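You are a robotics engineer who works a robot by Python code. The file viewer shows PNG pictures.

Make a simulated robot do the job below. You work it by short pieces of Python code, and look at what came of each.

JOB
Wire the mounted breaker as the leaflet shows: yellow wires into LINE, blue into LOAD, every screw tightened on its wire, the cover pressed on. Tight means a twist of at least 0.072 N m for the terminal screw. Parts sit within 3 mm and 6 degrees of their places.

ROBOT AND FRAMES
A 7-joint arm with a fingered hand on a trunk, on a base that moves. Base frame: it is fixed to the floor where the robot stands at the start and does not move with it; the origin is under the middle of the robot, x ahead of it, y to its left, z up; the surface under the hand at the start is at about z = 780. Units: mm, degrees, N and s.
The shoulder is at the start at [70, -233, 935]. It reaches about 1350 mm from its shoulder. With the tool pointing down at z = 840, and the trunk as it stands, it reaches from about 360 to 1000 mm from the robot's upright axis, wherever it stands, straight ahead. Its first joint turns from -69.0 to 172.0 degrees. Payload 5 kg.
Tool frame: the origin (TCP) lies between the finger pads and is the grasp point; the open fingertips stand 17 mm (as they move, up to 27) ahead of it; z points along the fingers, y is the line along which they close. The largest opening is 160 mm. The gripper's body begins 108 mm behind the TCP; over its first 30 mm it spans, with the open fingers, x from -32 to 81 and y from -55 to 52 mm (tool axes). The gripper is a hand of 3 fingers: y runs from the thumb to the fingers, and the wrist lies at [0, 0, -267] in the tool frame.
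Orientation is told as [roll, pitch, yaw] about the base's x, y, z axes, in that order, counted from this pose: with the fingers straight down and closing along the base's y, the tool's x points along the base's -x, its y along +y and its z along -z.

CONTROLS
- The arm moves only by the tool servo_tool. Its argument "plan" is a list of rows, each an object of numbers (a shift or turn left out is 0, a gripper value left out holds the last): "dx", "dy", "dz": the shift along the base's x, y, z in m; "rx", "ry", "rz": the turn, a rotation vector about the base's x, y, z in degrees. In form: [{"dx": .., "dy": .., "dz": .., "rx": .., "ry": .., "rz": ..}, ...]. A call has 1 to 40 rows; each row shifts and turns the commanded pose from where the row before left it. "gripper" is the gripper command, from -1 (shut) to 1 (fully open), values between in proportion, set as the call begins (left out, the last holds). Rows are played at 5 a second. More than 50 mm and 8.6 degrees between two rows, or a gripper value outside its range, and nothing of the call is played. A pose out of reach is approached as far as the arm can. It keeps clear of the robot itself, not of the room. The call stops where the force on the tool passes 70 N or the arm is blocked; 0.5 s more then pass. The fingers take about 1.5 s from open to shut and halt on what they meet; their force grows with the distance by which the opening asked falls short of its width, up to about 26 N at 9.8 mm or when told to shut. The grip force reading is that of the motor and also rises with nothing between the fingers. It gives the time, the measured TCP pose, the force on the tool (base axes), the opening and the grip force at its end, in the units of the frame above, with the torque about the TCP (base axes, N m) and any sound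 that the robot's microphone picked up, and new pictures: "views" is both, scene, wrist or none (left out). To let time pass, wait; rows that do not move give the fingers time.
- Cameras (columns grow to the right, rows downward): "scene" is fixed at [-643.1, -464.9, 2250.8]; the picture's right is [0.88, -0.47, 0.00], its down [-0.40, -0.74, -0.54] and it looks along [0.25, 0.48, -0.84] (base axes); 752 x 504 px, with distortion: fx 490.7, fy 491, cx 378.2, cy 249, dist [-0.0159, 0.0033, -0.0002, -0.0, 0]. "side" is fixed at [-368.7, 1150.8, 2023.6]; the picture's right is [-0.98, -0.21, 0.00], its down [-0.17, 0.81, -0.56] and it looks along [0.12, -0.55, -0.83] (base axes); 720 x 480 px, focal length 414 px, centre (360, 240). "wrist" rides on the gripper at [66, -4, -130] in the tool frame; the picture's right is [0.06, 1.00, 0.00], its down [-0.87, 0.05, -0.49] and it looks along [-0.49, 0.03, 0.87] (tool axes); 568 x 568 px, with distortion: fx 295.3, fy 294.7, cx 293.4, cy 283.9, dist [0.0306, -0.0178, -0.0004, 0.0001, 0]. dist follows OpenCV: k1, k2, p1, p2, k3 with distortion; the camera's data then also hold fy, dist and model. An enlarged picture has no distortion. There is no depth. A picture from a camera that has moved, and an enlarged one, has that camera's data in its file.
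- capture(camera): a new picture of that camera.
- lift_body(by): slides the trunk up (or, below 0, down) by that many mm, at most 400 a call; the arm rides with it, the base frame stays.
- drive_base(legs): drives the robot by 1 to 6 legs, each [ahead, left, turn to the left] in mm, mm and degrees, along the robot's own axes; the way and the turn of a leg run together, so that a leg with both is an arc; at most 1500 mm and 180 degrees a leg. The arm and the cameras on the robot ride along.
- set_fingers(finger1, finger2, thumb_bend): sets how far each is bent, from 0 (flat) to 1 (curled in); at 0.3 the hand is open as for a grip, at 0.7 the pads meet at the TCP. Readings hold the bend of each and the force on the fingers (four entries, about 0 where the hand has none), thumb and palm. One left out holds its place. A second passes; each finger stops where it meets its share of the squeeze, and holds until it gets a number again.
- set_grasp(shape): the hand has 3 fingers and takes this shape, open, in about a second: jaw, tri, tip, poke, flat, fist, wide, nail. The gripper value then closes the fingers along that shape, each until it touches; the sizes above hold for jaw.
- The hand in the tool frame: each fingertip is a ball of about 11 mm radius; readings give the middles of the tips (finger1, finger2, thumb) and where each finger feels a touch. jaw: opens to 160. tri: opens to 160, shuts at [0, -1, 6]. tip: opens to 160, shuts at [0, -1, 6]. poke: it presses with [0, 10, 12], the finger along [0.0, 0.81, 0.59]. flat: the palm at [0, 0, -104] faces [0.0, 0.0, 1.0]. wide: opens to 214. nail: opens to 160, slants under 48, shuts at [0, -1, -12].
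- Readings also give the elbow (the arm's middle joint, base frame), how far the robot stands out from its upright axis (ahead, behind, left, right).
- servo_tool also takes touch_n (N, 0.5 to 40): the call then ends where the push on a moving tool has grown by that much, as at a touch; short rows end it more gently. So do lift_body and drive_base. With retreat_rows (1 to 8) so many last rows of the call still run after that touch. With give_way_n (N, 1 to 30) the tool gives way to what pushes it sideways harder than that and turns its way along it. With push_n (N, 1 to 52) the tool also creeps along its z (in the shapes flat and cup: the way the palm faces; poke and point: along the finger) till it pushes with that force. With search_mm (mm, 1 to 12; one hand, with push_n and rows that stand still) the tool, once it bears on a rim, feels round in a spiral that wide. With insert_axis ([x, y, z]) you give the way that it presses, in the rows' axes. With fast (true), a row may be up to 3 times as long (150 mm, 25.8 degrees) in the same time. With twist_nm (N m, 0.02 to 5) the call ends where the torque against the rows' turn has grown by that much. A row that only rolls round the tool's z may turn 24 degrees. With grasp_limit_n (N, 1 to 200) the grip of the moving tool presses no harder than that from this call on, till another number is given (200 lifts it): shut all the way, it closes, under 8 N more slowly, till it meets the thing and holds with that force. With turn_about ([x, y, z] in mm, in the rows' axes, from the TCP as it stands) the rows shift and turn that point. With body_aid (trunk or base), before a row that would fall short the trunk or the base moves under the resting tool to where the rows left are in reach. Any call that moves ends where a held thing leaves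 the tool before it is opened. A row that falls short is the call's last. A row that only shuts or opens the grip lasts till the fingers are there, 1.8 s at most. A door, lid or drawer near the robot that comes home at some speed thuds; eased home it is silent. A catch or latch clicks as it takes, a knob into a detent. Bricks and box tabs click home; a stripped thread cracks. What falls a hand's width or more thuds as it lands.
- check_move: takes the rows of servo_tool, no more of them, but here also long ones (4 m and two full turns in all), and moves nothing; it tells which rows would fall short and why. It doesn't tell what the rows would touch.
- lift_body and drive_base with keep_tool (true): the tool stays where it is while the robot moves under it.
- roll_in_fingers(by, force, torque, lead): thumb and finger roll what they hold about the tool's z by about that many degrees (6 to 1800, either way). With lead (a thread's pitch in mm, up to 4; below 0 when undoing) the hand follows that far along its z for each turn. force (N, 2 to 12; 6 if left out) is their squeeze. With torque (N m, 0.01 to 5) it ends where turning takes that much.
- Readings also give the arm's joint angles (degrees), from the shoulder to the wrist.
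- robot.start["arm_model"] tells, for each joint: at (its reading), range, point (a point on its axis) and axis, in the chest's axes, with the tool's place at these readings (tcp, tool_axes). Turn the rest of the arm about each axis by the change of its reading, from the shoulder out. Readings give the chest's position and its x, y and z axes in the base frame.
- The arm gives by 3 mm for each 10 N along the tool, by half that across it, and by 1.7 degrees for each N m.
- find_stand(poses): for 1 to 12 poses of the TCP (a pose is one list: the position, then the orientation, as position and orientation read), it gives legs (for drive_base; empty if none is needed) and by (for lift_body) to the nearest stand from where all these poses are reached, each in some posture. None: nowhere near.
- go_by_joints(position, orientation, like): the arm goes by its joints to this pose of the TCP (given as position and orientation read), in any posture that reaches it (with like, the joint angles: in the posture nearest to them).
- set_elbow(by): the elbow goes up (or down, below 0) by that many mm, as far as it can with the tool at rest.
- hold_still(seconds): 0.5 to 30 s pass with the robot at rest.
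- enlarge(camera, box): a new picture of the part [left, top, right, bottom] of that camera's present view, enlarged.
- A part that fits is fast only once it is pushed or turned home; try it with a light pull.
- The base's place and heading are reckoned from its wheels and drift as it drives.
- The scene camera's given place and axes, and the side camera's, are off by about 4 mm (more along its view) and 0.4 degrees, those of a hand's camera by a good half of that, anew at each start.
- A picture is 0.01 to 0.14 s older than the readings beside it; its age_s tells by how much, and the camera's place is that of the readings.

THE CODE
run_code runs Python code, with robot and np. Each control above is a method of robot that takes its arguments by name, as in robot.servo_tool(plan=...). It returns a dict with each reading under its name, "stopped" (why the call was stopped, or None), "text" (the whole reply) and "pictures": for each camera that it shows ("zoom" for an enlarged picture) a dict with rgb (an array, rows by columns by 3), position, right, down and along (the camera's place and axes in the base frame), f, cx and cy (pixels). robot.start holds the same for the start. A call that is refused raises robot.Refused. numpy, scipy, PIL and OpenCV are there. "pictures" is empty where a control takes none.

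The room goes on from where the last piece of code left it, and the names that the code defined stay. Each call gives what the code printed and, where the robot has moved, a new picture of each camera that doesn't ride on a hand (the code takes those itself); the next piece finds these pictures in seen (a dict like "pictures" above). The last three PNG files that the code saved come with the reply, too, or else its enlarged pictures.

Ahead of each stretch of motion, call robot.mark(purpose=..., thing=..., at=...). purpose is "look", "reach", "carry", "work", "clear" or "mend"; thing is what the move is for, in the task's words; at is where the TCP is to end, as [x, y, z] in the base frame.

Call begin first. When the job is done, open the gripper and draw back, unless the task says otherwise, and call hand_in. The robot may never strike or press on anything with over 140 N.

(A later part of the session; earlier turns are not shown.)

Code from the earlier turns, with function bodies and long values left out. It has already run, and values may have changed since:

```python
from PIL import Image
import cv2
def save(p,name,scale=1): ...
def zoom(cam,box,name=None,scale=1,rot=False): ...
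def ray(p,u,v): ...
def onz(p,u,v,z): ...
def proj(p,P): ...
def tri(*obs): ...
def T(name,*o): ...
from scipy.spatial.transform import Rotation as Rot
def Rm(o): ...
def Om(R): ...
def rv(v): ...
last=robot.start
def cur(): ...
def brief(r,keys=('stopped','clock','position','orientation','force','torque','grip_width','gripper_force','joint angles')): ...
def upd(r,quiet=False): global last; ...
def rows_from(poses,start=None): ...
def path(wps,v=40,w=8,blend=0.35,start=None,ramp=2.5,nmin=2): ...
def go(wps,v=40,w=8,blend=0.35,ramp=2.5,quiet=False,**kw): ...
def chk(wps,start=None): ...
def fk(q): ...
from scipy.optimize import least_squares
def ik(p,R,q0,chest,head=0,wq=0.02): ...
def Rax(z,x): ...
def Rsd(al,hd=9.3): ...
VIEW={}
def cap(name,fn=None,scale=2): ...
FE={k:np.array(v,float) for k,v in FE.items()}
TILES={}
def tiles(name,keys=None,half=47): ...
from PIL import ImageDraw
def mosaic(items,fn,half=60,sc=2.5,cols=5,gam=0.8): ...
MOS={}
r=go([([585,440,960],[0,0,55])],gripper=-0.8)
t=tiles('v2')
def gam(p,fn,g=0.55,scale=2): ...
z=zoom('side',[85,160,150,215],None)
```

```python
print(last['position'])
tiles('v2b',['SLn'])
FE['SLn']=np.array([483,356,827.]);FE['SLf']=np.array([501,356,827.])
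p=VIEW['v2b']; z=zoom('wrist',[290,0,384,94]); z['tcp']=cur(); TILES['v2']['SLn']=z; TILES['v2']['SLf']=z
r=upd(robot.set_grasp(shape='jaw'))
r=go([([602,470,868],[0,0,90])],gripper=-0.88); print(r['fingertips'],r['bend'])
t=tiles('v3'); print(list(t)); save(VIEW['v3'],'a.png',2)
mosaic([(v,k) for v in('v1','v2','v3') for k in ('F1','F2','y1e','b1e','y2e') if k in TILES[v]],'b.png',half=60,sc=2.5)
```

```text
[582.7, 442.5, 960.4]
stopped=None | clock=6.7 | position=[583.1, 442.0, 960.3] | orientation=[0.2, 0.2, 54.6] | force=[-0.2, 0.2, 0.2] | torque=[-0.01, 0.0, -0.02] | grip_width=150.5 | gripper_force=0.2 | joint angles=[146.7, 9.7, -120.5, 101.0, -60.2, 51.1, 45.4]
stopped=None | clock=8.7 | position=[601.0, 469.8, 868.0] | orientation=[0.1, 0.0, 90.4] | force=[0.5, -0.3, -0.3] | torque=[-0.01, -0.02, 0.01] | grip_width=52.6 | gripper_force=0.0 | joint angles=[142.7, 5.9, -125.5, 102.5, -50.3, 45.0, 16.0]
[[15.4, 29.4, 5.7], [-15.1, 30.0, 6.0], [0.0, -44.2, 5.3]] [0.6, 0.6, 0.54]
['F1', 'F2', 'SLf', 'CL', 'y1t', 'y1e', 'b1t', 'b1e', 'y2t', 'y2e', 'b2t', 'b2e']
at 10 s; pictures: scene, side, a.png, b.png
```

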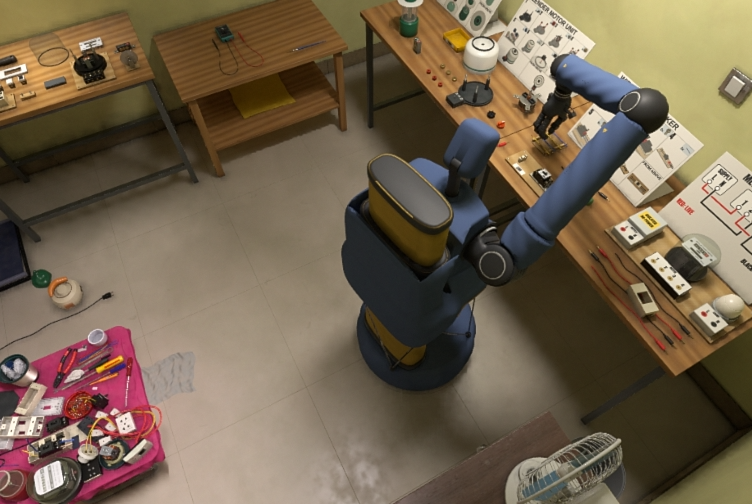

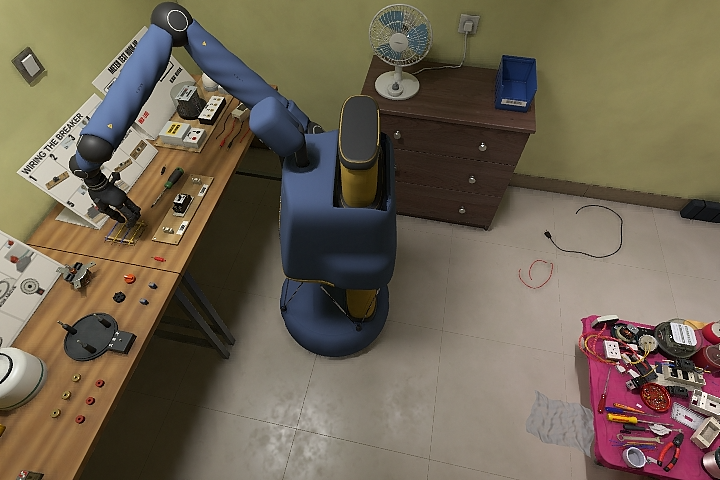

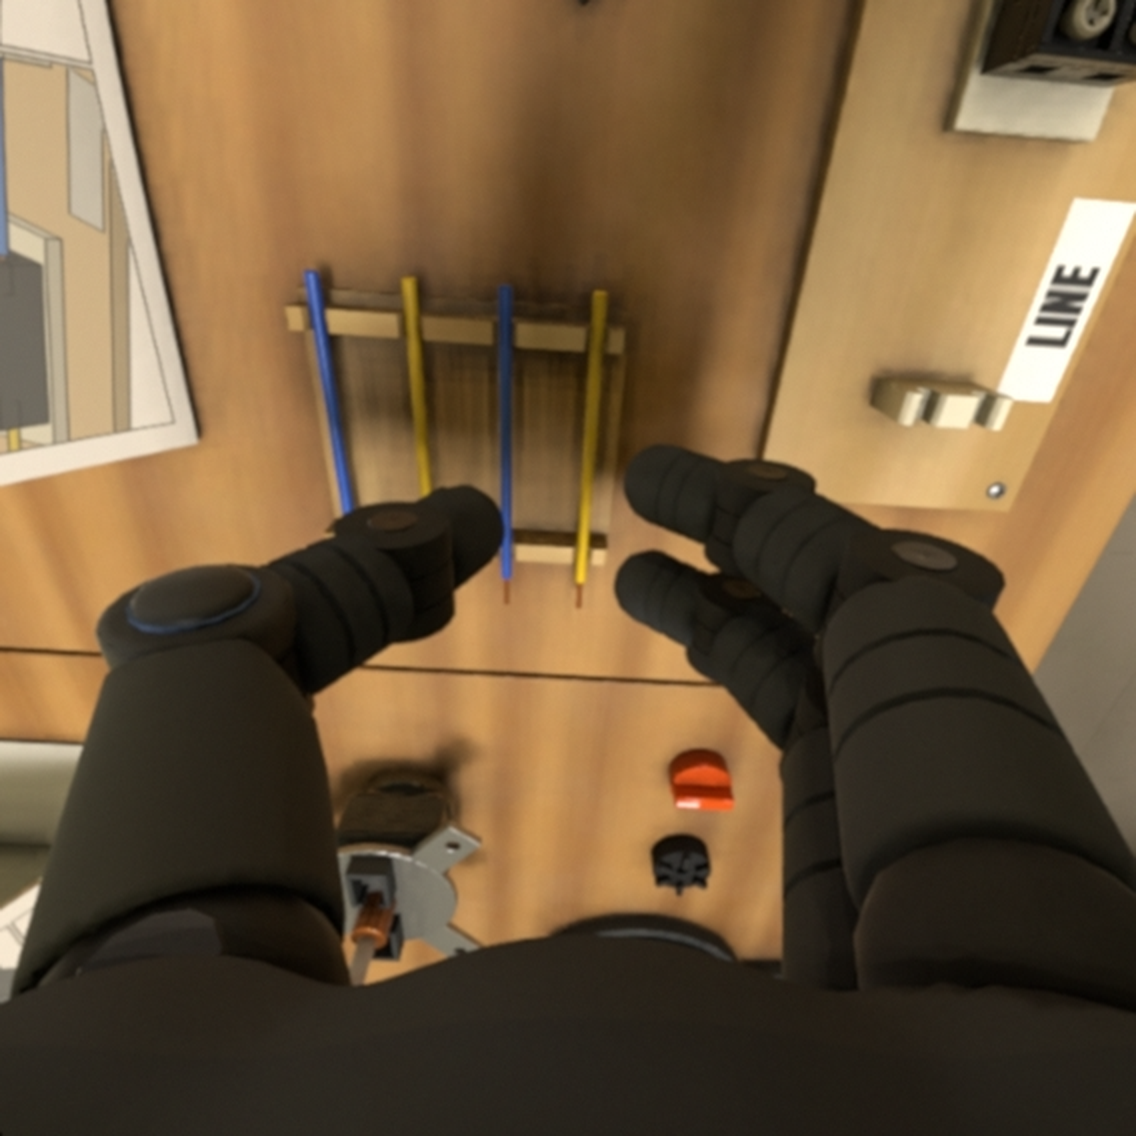

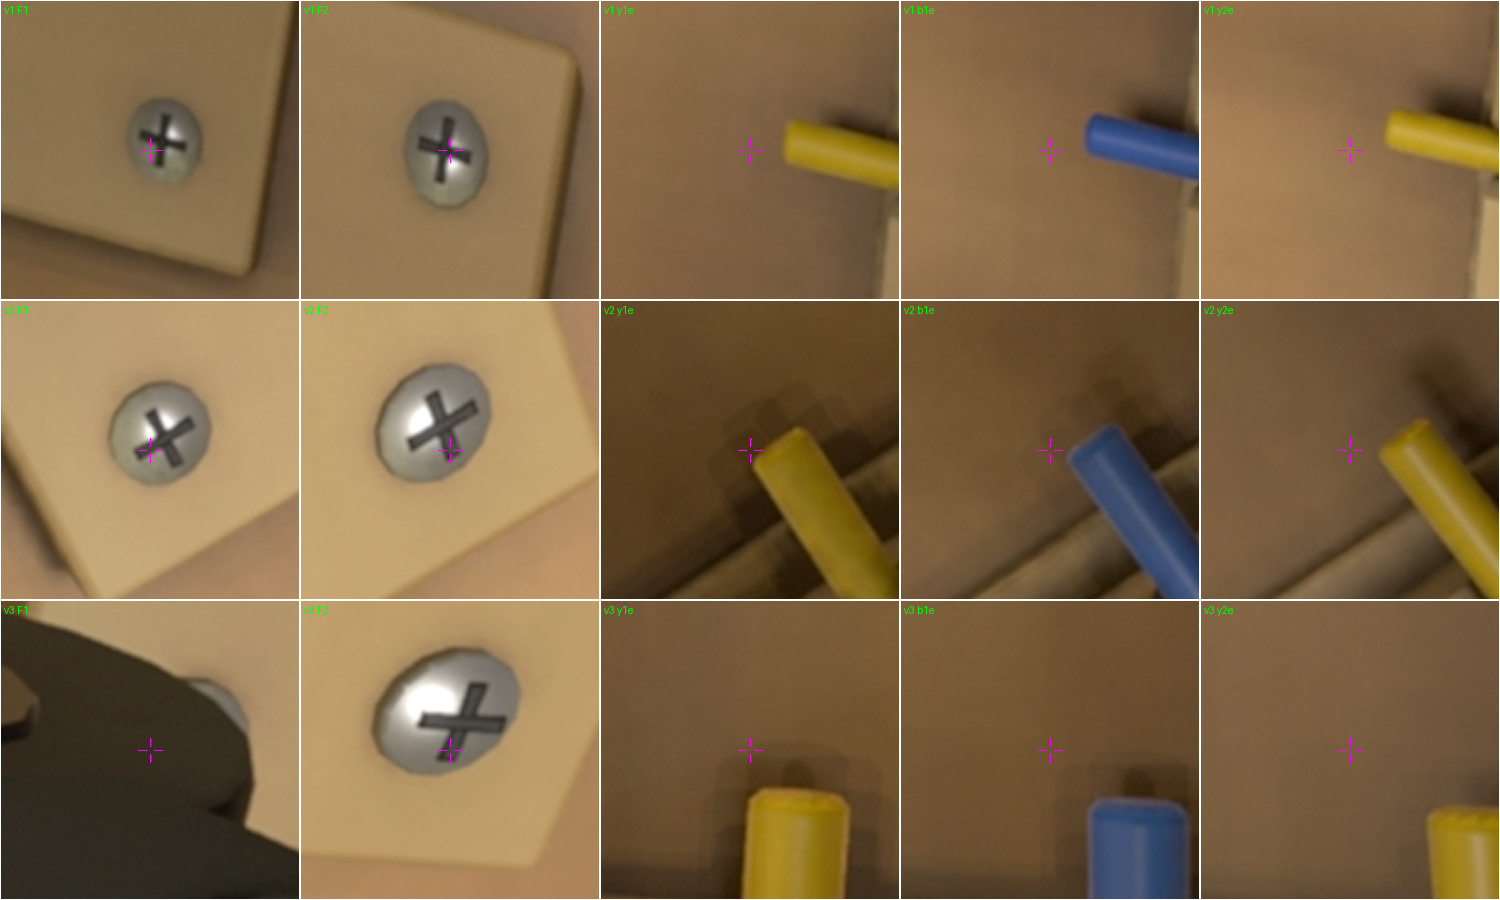

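```python
OBS={}
def pick(d):
    for (vn,k),(X,Y) in d.items():
        u,v,sc,cx,cy=MOS[(vn,k)]; OBS[(vn,k)]=(u+(X-cx)/sc,v+(Y-cy)/sc)
pick({('v1','F1'):(163,141),('v1','F2'):(444,150),('v1','y1e'):(786,141),('v1','b1e'):(1088,134),('v1','y2e'):(1387,129),
('v2','F1'):(165,438),('v2','F2'):(442,425),('v2','y1e'):(777,443),('v2','b1e'):(1091,440),('v2','y2e'):(1403,435),
('v3','F2'):(463,722),('v3','y1e'):(798,796),('v3','b1e'):(1139,805),('v3','y2e'):(1476,815)})
def triall(setfe=True):
    for k in sorted({k for _,k in OBS}):
        o=[(TILES[v][kk],*OBS[(v,kk)]) for v,kk in OBS if kk==k]
        if len(o)>1:
            X,r=tri(*o); print(k,X,r)
            if setfe: FE[k]=X
triall()
for k in('y1t','b1t','y2t','b2t'): FE[k]=FE[k]+[-3,2,0]
FE['b2e']=FE['y2e']*2-FE['b1e']; FE['SLf']=np.array([498,352,827.]);FE['SLn']=np.array([480,352,827.])
it=[(v,k) for k in ('y1t','b1t','y2t','b2e','SLf','SLn','sdt') for v in('v1','v2','v3') if k in TILES[v]]
mosaic(it,'a.png',half=75,sc=2,cols=5)
mosaic([(v,'CL') for v in('v1','v2','v3')],'b.png',half=230,sc=1.3,cols=3)
for v in ('v1','v2','v3'):
    p=VIEW[v];P,R=p['tcp'];print(R.T@(p['position']-P),R.T@p['along'],R.T@p['right'])
```

```text
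F1 [527.89 478.64 790.49] [0.25, 0.25]
F2 [446.62 477.99 791.99] [0.55, 0.27, 0.39]
b1e [630.08 419.92 797.88] [0.79, 0.74, 1.1]
y1e [600.7  419.65 798.04] [0.71, 0.76, 0.86]
y2e [659.66 420.06 797.57] [0.85, 0.66, 1.24]
[  65.58   -1.91 -128.69] [-0.49  0.03  0.87] [ 0.06  1.   -0.  ]
[  65.61   -4.01 -131.29] [-0.49  0.03  0.87] [ 0.06  1.   -0.  ]
[  65.92   -3.11 -131.21] [-0.49  0.03  0.87] [0.06 1.   0.  ]
at 10 s; pictures: a.png, b.png
```

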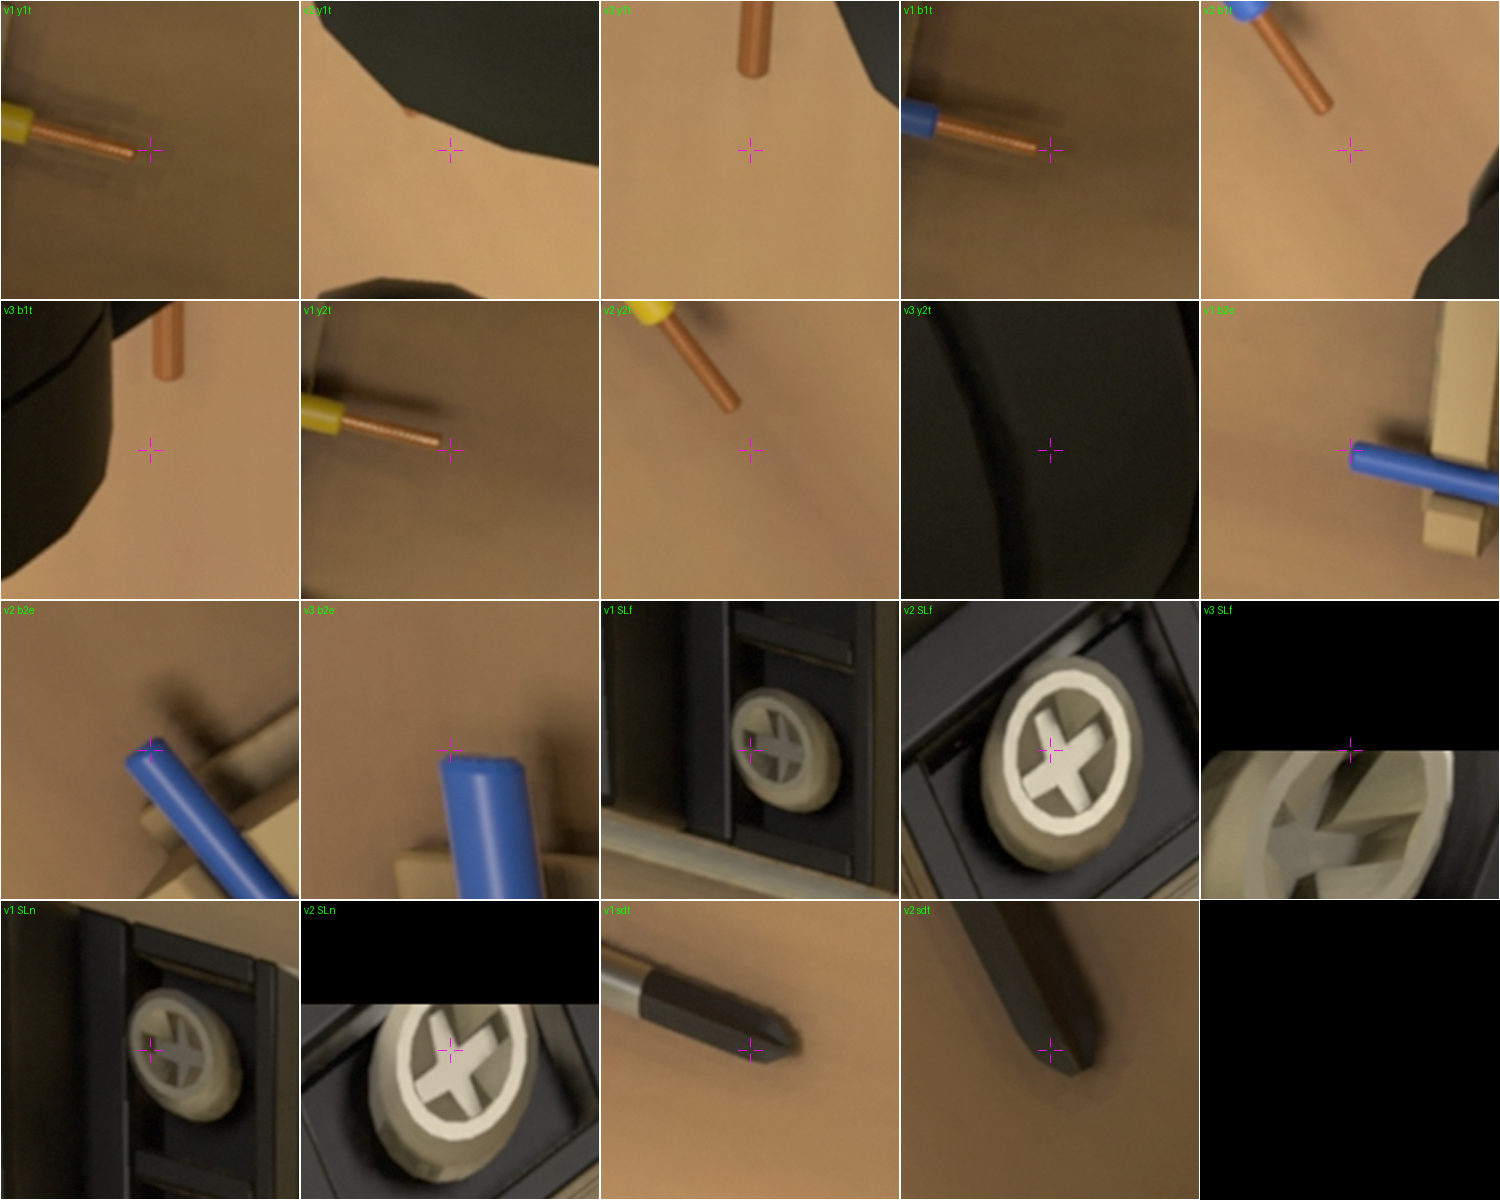

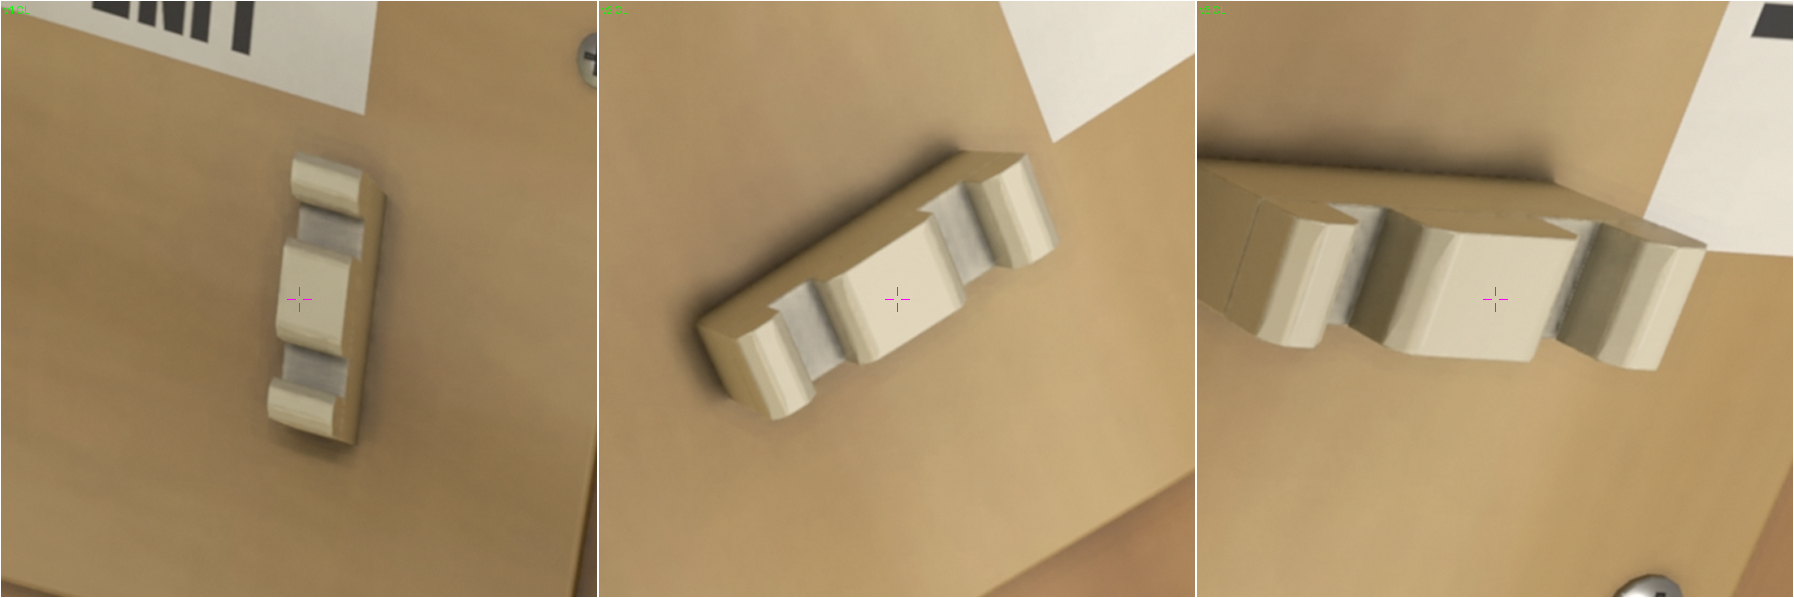

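```python
for v in ('v1','v2','v3'):
    print(v,VIEW[v]['tcp'][0],VIEW[v]['position'],Om(np.array([VIEW[v]['right'],VIEW[v]['down'],VIEW[v]['along']]).T))
    print('   ',sorted({tuple(t['position']) for t in TILES[v].values()}))
pick({('v1','y1t'):(133,154),('v3','y1t'):(752,72),('v1','b1t'):(1036,148),('v2','b1t'):(1326,109),('v3','b1t'):(168,375),('v1','y2t'):(439,441),('v2','y2t'):(733,407),
('v1','b2e'):(1353,455),('v2','b2e'):(143,752),('v3','b2e'):(482,765),('v1','SLf'):(774,746),('v2','SLf'):(1066,752),('v1','SLn'):(171,1046),('v2','SLn'):(462,1056),('v1','sdt'):(799,1048),('v2','sdt'):(1083,1071)})
triall()
def P3(*o):
    oo=[]
    for vn,k,X,Y in o:
        u,v,sc,cx,cy=MOS[(vn,k)]; oo.append((TILES[vn][k],u+(X-cx)/sc,v+(Y-cy)/sc))
    return tri(*oo)
print('label corner',P3(('v1','CL',364,114),('v2','CL',1053,142)))
print('clip near top outer -y',P3(('v1','CL',297,153),('v2','CL',1027,154),('v3','CL',1707,243)))
print('clip near top outer +y',P3(('v1','CL',362,171),('v2','CL',1059,243),('v3','CL',1657,369)))
print('clip near slot floor mid-side -y',P3(('v2','CL',919,211),('v3','CL',1538,218)))
print('clip far slot floor far-side -y',P3(('v2','CL',768,306),('v3','CL',1327,203)))
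print('clip base near -y',P3(('v2','CL',963,150),('v3','CL',1556,183)))
print(robot.capture(camera='wrist').keys())
```

```text
v1 [ 577.9  543.4 1112.2] [ 514.   529.5 1241. ] [ 29.36   0.13 -76.09]
    [(np.float64(514.0), np.float64(529.5), np.float64(1241.0))]
v2 [582.7 442.5 960.4] [ 548.6  386.8 1091.9] [ 29.25   0.24 -31.71]
    [(np.float64(548.6), np.float64(386.8), np.float64(1091.9))]
v3 [601.  469.8 868. ] [604.8 403.9 999.2] [29.55 -0.07  4.03]
    [(np.float64(604.7), np.float64(403.8), np.float64(999.2))]
F1 [527.89 478.64 790.49] [0.25, 0.25]
F2 [446.62 477.99 791.99] [0.55, 0.27, 0.39]
SLf [496.71 352.13 822.62] [0.31, 0.31]
SLn [478.79 352.21 823.44] [0.19, 0.19]
b1e [630.08 419.92 797.88] [0.79, 0.74, 1.1]
b1t [629.78 538.05 796.27] [0.93, 0.45, 1.29]
b2e [689.36 420.5  796.75] [0.62, 0.81, 1.35]
sdt [613.09 349.94 778.21] [0.15, 0.15]
y1e [600.7  419.65 798.04] [0.71, 0.76, 0.86]
y1t [600.05 537.92 796.38] [1.02, 1.02]
y2e [659.66 420.06 797.57] [0.85, 0.66, 1.24]
y2t [660.38 538.54 795.09] [0.07, 0.07]
label corner (array([461.4 , 444.51, 788.66]), [0.3, 0.3])
clip near top outer -y (array([470.9, 439.8, 812.6]), [0.62, 0.36, 0.33])
clip near top outer +y (array([470.98, 449.56, 813.02]), [0.37, 0.45, 0.31])
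clip near slot floor mid-side -y (array([481.3 , 439.56, 807.48]), [0.14, 0.14])
clip far slot floor far-side -y (array([499.28, 439.35, 808.54]), [0.18, 0.18])
clip base near -y (array([471.08, 439.33, 792.23]), [0.2, 0.2])
dict_keys(['stopped', 'text', 'taken', 'pictures'])
at 10 s; pictures: none, as the robot has not moved
```

```python
r=upd(robot.hold_still(seconds=0.5)); print(r['fingertips'],r['bend'])
pv=cap('v3b'); print(pv['position'])
def camR(p): return np.array([p['right'],p['down'],p['along']]).T
# nominal mount from readings
Rcs=[VIEW[v]['tcp'][1].T@camR(VIEW[v]) for v in ('v1','v2','v3','v3b')]
RC=Rot.from_matrix(np.array(Rcs)).mean().as_matrix(); print(RC.round(4), [np.degrees(Rot.from_matrix(a@RC.T).as_rotvec()) for a in Rcs])
print(pv['tcp'][1].T@(pv['position']-pv['tcp'][0]))
PC=np.array([66,-4,-130.])
def toolcam(p,pc=None,rc=None):
    q=dict(p);pc=PC if pc is None else pc;rc=RC if rc is None else rc
    q['position']=pc;q['right'],q['down'],q['along']=rc.T;return q
def ball(p,c,r=11,n=48):
    d=np.array(c,float)-p['position'];L=np.linalg.norm(d);d/=L;a=np.cross(d,[0.3,1,0.1]);a/=np.linalg.norm(a);b=np.cross(d,a)
    rr=r*np.sqrt(1-(r/L)**2);cc=p['position']+d*(L-r*r/L)
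    return np.array([proj(p,cc+rr*(a*np.cos(t)+b*np.sin(t))) for t in np.linspace(0,2*np.pi,n)])
def over(p,curves,fn,sc=2,g=0.6,dots=True):
    a=(255*(np.asarray(p['rgb'])/255.)**g).astype(np.uint8); im=Image.fromarray(a); im=im.resize((int(im.width*sc),int(im.height*sc)),Image.LANCZOS); d=ImageDraw.Draw(im)
    for c in curves:
        c=(np.array(c)+.5)*sc-.5
        if dots:
            for x,y in c: d.ellipse([x-1,y-1,x+1,y+1],fill=(255,0,255))
        else: d.line([tuple(x) for x in c],fill=(255,0,255))
    im.save(fn)
ZF=zoom('wrist',[230,200,370,340]); FT3=np.array(r['fingertips'])
over(ZF,[ball(toolcam(ZF),c) for c in FT3],'a.png')
over(VIEW['v1'],[ball(toolcam(VIEW['v1']),c) for c in [[15,90.5,6],[-15,90.5,6],[0,-92,5]]],'b.png',sc=2.4)
```

```text
stopped=None | clock=10.0 | position=[601.0, 469.8, 868.0] | orientation=[0.1, -0.1, 90.4] | force=[-0.6, -0.7, 0.3] | torque=[0.0, 0.0, 0.05] | grip_width=11.2 | gripper_force=0.0 | joint angles=[142.7, 5.9, -125.4, 102.5, -50.3, 45.0, 16.0]
[[14.9, 13.8, 5.6], [-14.7, 13.3, 6.2], [0.1, -16.6, 4.1]] [0.69, 0.69, 0.67]
[604.7 403.8 999.2]
[[ 0.06 -0.87 -0.49]
 [ 1.    0.06  0.03]
 [ 0.   -0.49  0.87]] [array([-0.09,  0.03,  0.1 ]), array([-0.09,  0.04, -0.08]), array([ 0.1 , -0.08, -0.02]), array([ 0.09,  0.02, -0.01])]
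[  65.8    -3.01 -131.32]
at 10 s; pictures: scene, side, a.png, b.png
```

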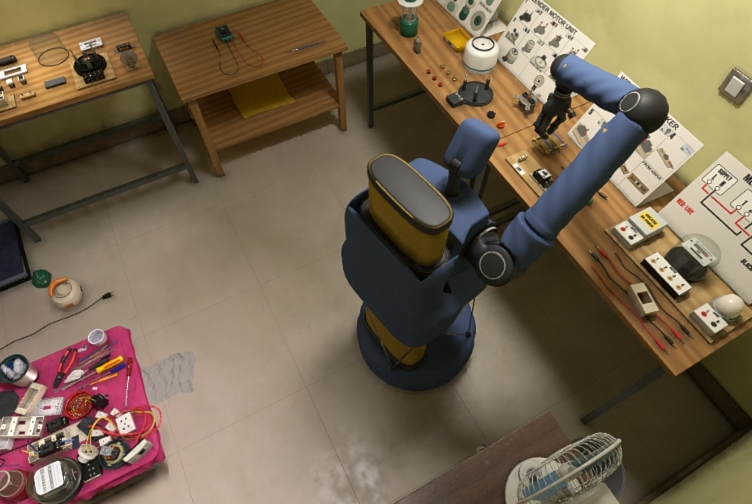

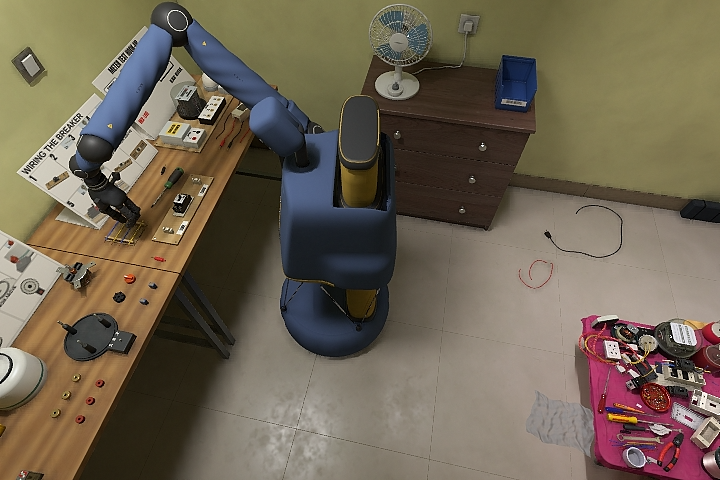

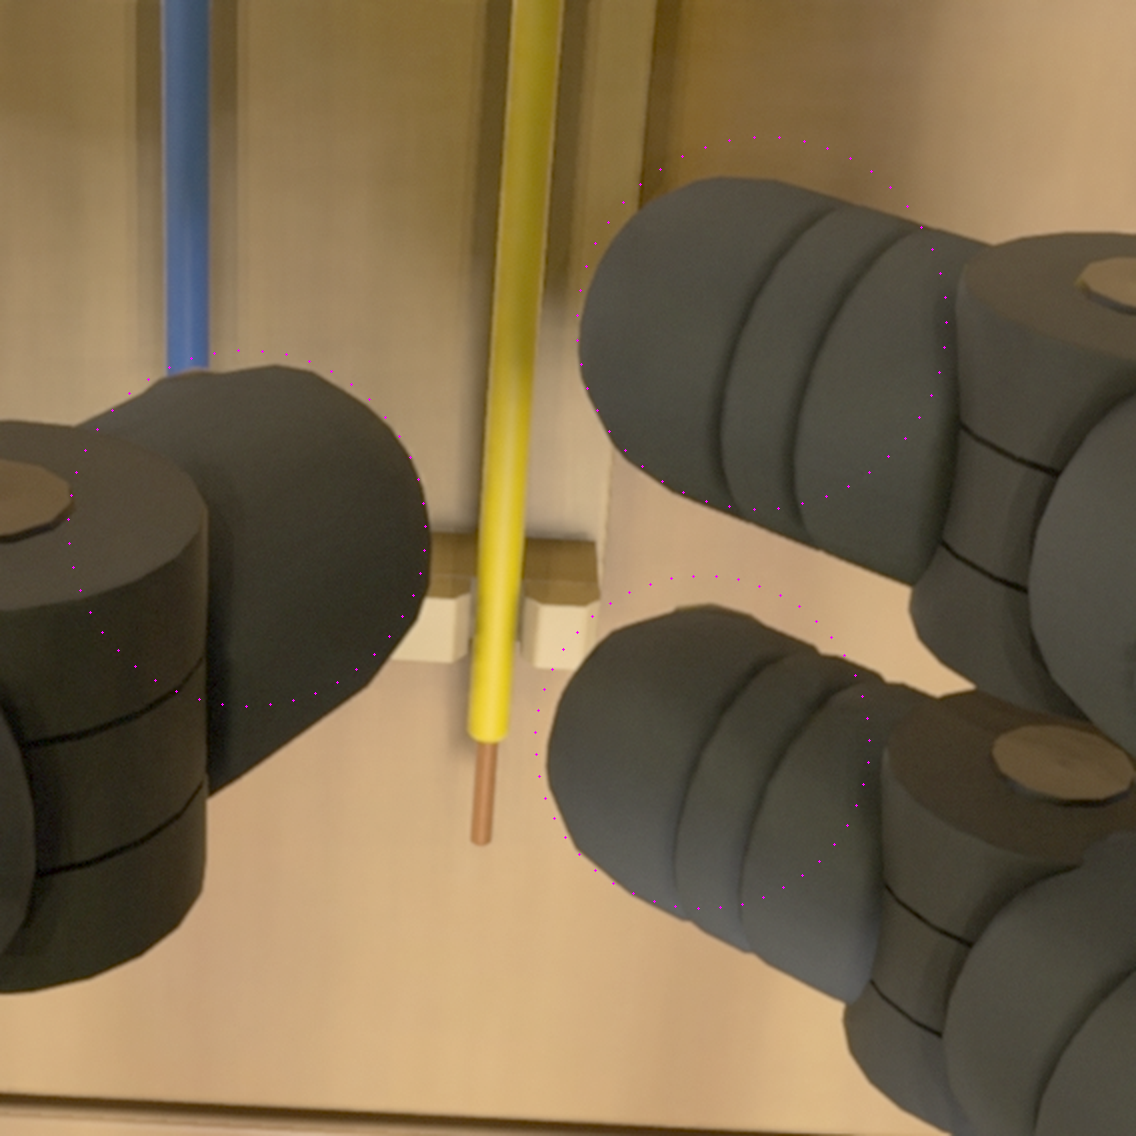

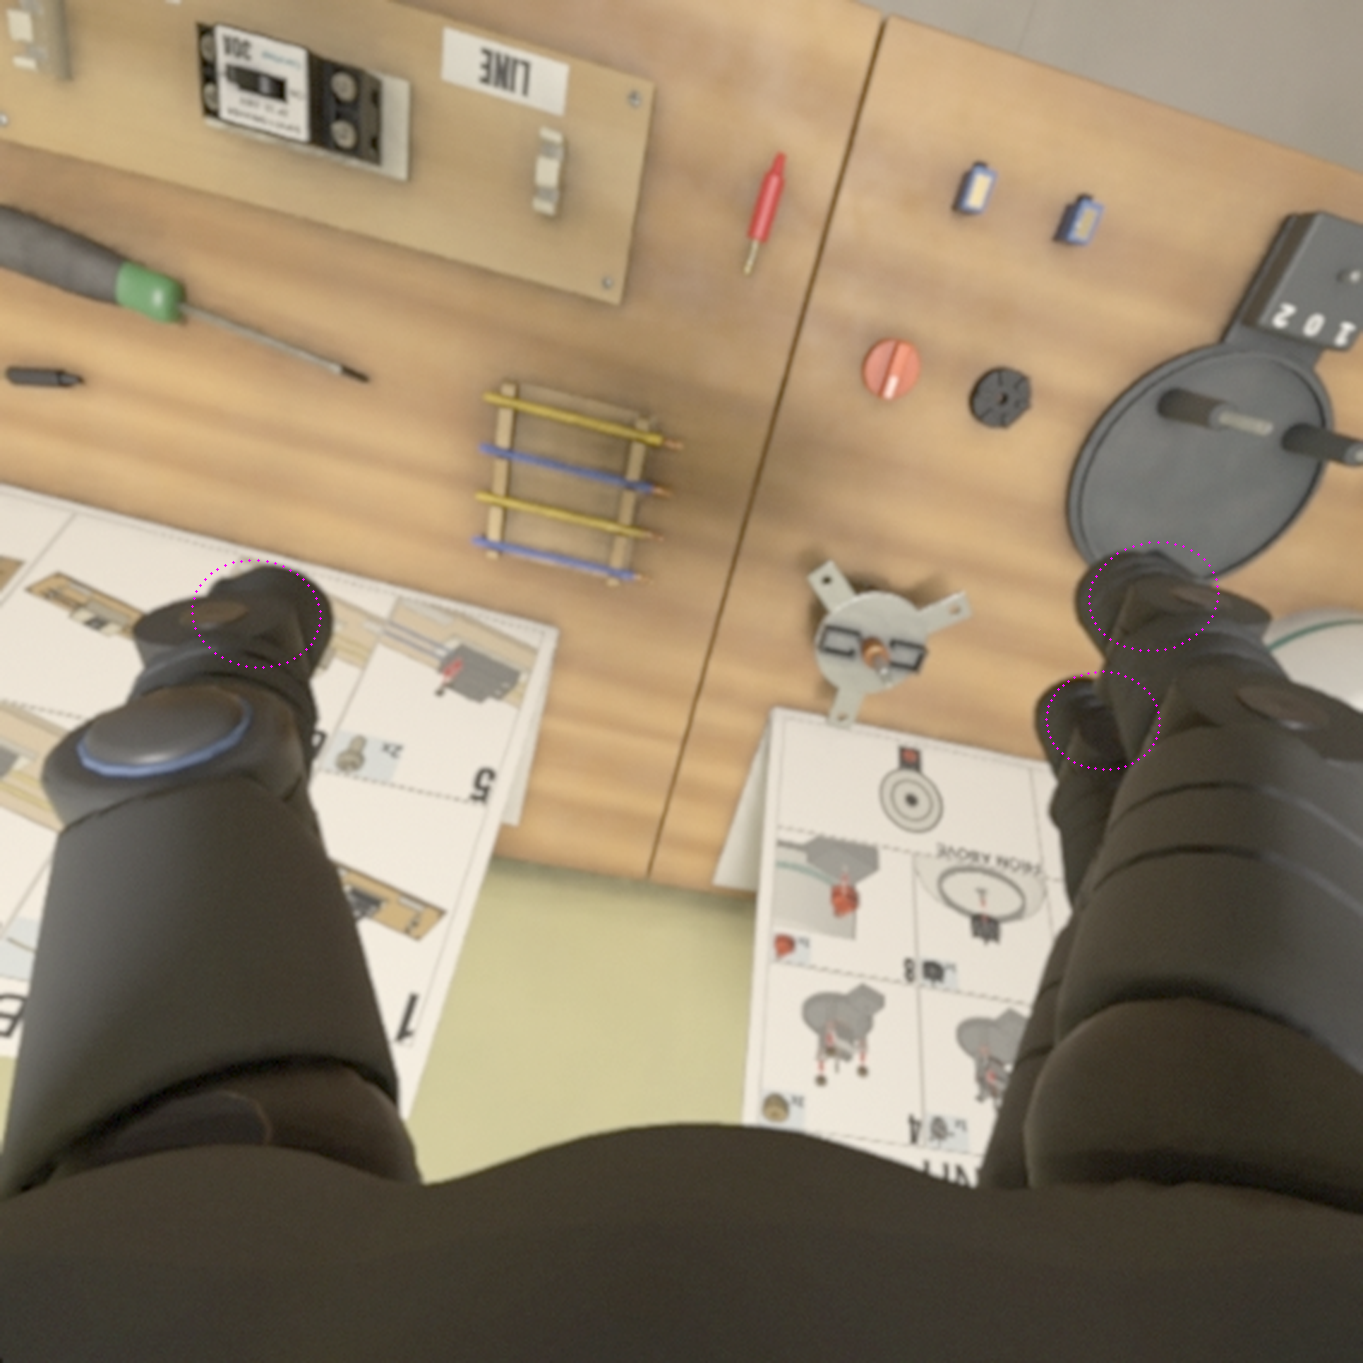

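```python
def cdir(p,u,v):
    o,d=ray(p,u,v); return np.linalg.solve(camR(p),d)
FTc=np.array([[15,13.55,6],[-15,13.55,6],[0,-16.6,4.6]]);FTo=np.array([[15,90,6],[-15,90,6],[0,-91.8,4.8]])
SIL=[(cdir(ZF,(u-.5)/2,(v-.5)/2),FTc[i],k) for i,u,v,k in [(0,580,345,0),(0,740,177,1),(0,665,488,1),(1,547,760,0),(1,705,604,1),(1,625,885,1),(2,431,545,0),(2,270,365,2),(2,385,662,2)]]
SIL+=[(cdir(VIEW['v1'],(u-.7)/2.4,(v-.7)/2.4),FTo[i],k) for i,u,v,k in [(2,332,620,0),(0,1076,600,0),(1,1035,718,0),(2,270,565,2),(0,1135,550,1),(1,1085,678,1)]]
def BA(struct,usesil=True,verbose=True,sp=0.8):
    vs=sorted({v for v,_ in OBS}); ks=sorted({k for _,k in OBS}); 
    dirs={(v,k):cdir(TILES[v][k],*uv) for (v,k),uv in OBS.items()}
    base={}
    for v in vs:
        t=next(iter(TILES[v].values())); Rt=camR(t)@RC.T; U,_,Vt=np.linalg.svd(Rt); Rt=U@Vt
        base[v]=((t['position']-Rt@PC+VIEW[v]['tcp'][0])/2,Rt)
    def un(x):
        m=x[:6];rr=x[6:9];V=x[9:9+6*len(vs)].reshape(-1,6);X=dict(zip(ks,x[9+6*len(vs):].reshape(-1,3)));return m,rr,V,X
    def f(x):
        m,rr,V,X=un(x);pc=PC+RC@m[:3];rc=RC@rv(m[3:]);res=[m[:3]/[2.3,2.3,4],m[3:]/0.25,(rr-[11,10,10.5])/[0.6,1,1],(V/[sp,sp,sp,.08,.08,.08]).ravel()]
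        for (v,k),d in dirs.items():
            i=vs.index(v);Rt=rv(V[i,3:])@base[v][1];o=base[v][0]+V[i,:3]+Rt@pc;c=(Rt@rc).T@(X[k]-o)
            res.append((c[:2]/c[2]-d[:2]/d[2])/0.0007)
        if usesil:
            for d,c,k in SIL:
                w=rc@d;w=w/np.linalg.norm(w);res.append([(np.linalg.norm(np.cross(c-pc,w))-rr[k])/0.6])
        res.append(struct(X)); return np.concatenate(res)
    x0=np.r_[np.zeros(6),11,10,10.5,np.zeros(6*len(vs)),np.concatenate([FE[k] for k in ks])]
    s=least_squares(f,x0,loss='soft_l1',f_scale=2);m,rr,V,X=un(s.x);C=np.linalg.inv(s.jac.T@s.jac)
    if verbose:
        print('cost',round(s.cost,1),'mount',m,'+-',np.sqrt(np.diag(C))[:6],'r',rr)
        for v,a in zip(vs,V): print('  ',v,a)
        for k in ks: print('  ',k,X[k])
    poses={v:(base[v][0]+V[i,:3],rv(V[i,3:])@base[v][1]) for i,v in enumerate(vs)}
    return PC+RC@m[:3],RC@rv(m[3:]),X,poses
def st1(X):
    z=np.array([X[k][2] for k in('y1e','b1e','y2e','b2e','y1t','b1t','y2t')])
    return np.r_[(z-z.mean())/0.2,(X['F1'][2]-X['F2'][2])/0.2,(X['SLf'][2]-X['SLn'][2])/0.3]
pc,rc,X,ps=BA(st1,False)
pc,rc,X,ps=BA(st1,True)
print(pc,np.linalg.norm(X['y1t']-X['y1e']),np.linalg.norm(X['b2e']-X['y1e']),np.linalg.norm(X['F1']-X['F2']))
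q=toolcam(ZF,pc,rc)
def onx(p,u,v,x):
    o,d=ray(p,u,v); return o+d*(x-o[0])/d[0]
print('DIP',onx(q,1130/2,285/2,26),onx(q,1063/2,760/2,-4),onx(q,10/2,497/2,13))
```

```text
cost 3.7 mount [ 0.06 -1.56 -2.63 -0.06  0.04  0.02] +- [1.33 1.93 3.4  0.16 0.19 0.23] r [11.  10.  10.5]
   v1 [-0.09  0.05  0.04 -0.    0.    0.06]
   v2 [-0.11  0.06 -0.34  0.01  0.01 -0.02]
   v3 [ 0.2  -0.12  0.29  0.01 -0.   -0.04]
   F1 [525.99 477.11 789.93]
   F2 [444.1  476.64 789.94]
   SLf [494.73 350.01 822.58]
   SLn [476.64 349.96 822.63]
   b1e [630.07 417.81 794.28]
   b1t [629.46 537.33 794.25]
   b2e [689.91 418.42 794.29]
   sdt [611.61 347.96 778.17]
   y1e [600.23 417.59 794.27]
   y1t [599.59 537.15 794.26]
   y2e [660.06 418.01 794.29]
   y2t [659.31 537.46 794.26]
cost 5.4 mount [-0.35 -0.81 -4.81 -0.1   0.07  0.01] +- [0.57 0.46 0.97 0.14 0.16 0.17] r [10.86 10.34 11.2 ]
   v1 [ 0.04  0.06  0.1  -0.   -0.01  0.07]
   v2 [-0.08  0.09 -0.35  0.01  0.01 -0.02]
   v3 [ 0.04 -0.15  0.25  0.01 -0.   -0.04]
   F1 [526.14 476.8  792.17]
   F2 [444.24 476.29 792.18]
   SLf [494.91 349.61 824.65]
   SLn [476.81 349.56 824.7 ]
   b1e [630.28 417.52 796.49]
   b1t [629.63 537.09 796.47]
   b2e [690.13 418.16 796.51]
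   sdt [611.84 347.65 780.35]
   y1e [600.44 417.28 796.48]
   y1t [599.75 536.89 796.47]
   y2e [660.28 417.73 796.5 ]
   y2t [659.5  537.24 796.48]
[  69.04   -4.54 -133.8 ] 119.61624411954536 89.69579699512211 81.90968459180523
DIP [ 26.    31.46 -10.83] [ -4.    33.14 -10.83] [ 13.   -27.92 -18.07]
at 10 s; pictures: none, as the robot has not moved
```

```python
PCc,RCc=pc.copy(),rc.copy(); FE.update(X); POSE=dict(ps)
def toolpose(t):
    Rt=camR(t)@RC.T; U,_,Vt=np.linalg.svd(Rt); Rt=U@Vt
    return (t['position']-Rt@PC+t['tcp'][0])/2,Rt
def fix(t,pose=None):
    P,Rt=pose if pose is not None else toolpose(t)
    q=dict(t);q['position']=P+Rt@PCc;q['right'],q['down'],q['along']=(Rt@RCc).T;return q
def P3(*o):
    oo=[]
    for vn,k,X_,Y_ in o:
        u,v,sc,cx,cy=MOS[(vn,k)]; oo.append((fix(TILES[vn][k],POSE.get(vn)),u+(X_-cx)/sc,v+(Y_-cy)/sc))
    return tri(*oo)
print('label corner',P3(('v1','CL',364,114),('v2','CL',1053,142)))
print('clip near top outer -y',P3(('v1','CL',297,153),('v2','CL',1027,154),('v3','CL',1707,243)))
print('clip near top outer +y',P3(('v1','CL',362,171),('v2','CL',1059,243),('v3','CL',1657,369)))
print('clip near slot floor mid-side -y',P3(('v2','CL',919,211),('v3','CL',1538,218)))
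print('clip far slot floor far-side -y',P3(('v2','CL',768,306),('v3','CL',1327,203)))
print('clip base near -y',P3(('v2','CL',963,150),('v3','CL',1556,183)))
ZF['tcp']=cur(); q=fix(ZF,POSE['v3'])
for z in (796,798,800): print(z,onz(q,595/2,602/2,z),onz(q,590/2,668/2,z),onz(q,535/2,600/2,z),onz(q,455/2,598/2,z))
print('wire edges',onz(q,478/2,600/2,796.5),onz(q,521/2,600/2,796.5),onz(q,488/2,738/2,796.5),onz(q,472/2,800/2,796.5),onz(q,493/2,800/2,796.5))
gam(TILES['v1']['SLf'],'a.png',0.5,2)
gam(TILES['v1']['y1t'],'b.png',0.7,2)
z=zoom('wrist',[474,0,568,94]); z['tcp']=cur(); Z3=z; gam(z,'c.png',0.5,2)
```

```text
label corner (array([459.3 , 442.46, 790.11]), [0.04, 0.04])
clip near top outer -y (array([468.68, 437.65, 812.61]), [0.19, 0.16, 0.17])
clip near top outer +y (array([468.77, 447.54, 813.11]), [0.12, 0.09, 0.14])
clip near slot floor mid-side -y (array([478.91, 437.8 , 806.29]), [0.11, 0.11])
clip far slot floor far-side -y (array([497.05, 437.68, 806.83]), [0.07, 0.07])
clip base near -y (array([468.56, 437.58, 790.89]), [0.06, 0.06])
796 [590.26 508.57 796.  ] [590.11 515.96 796.  ] [596.11 508.76 796.  ] [603.89 509.08 796.  ]
798 [590.41 507.52 798.  ] [590.26 514.84 798.  ] [596.2  507.71 798.  ] [603.91 508.03 798.  ]
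800 [590.55 506.48 800.  ] [590.41 513.72 800.  ] [596.29 506.66 800.  ] [603.92 506.98 800.  ]
wire edges [601.65 508.88 796.5 ] [597.49 508.59 796.5 ] [599.68 524.43 796.5 ] [600.83 531.9  796.5 ] [598.69 531.75 796.5 ]
at 10 s; pictures: a.png, b.png, c.png
```

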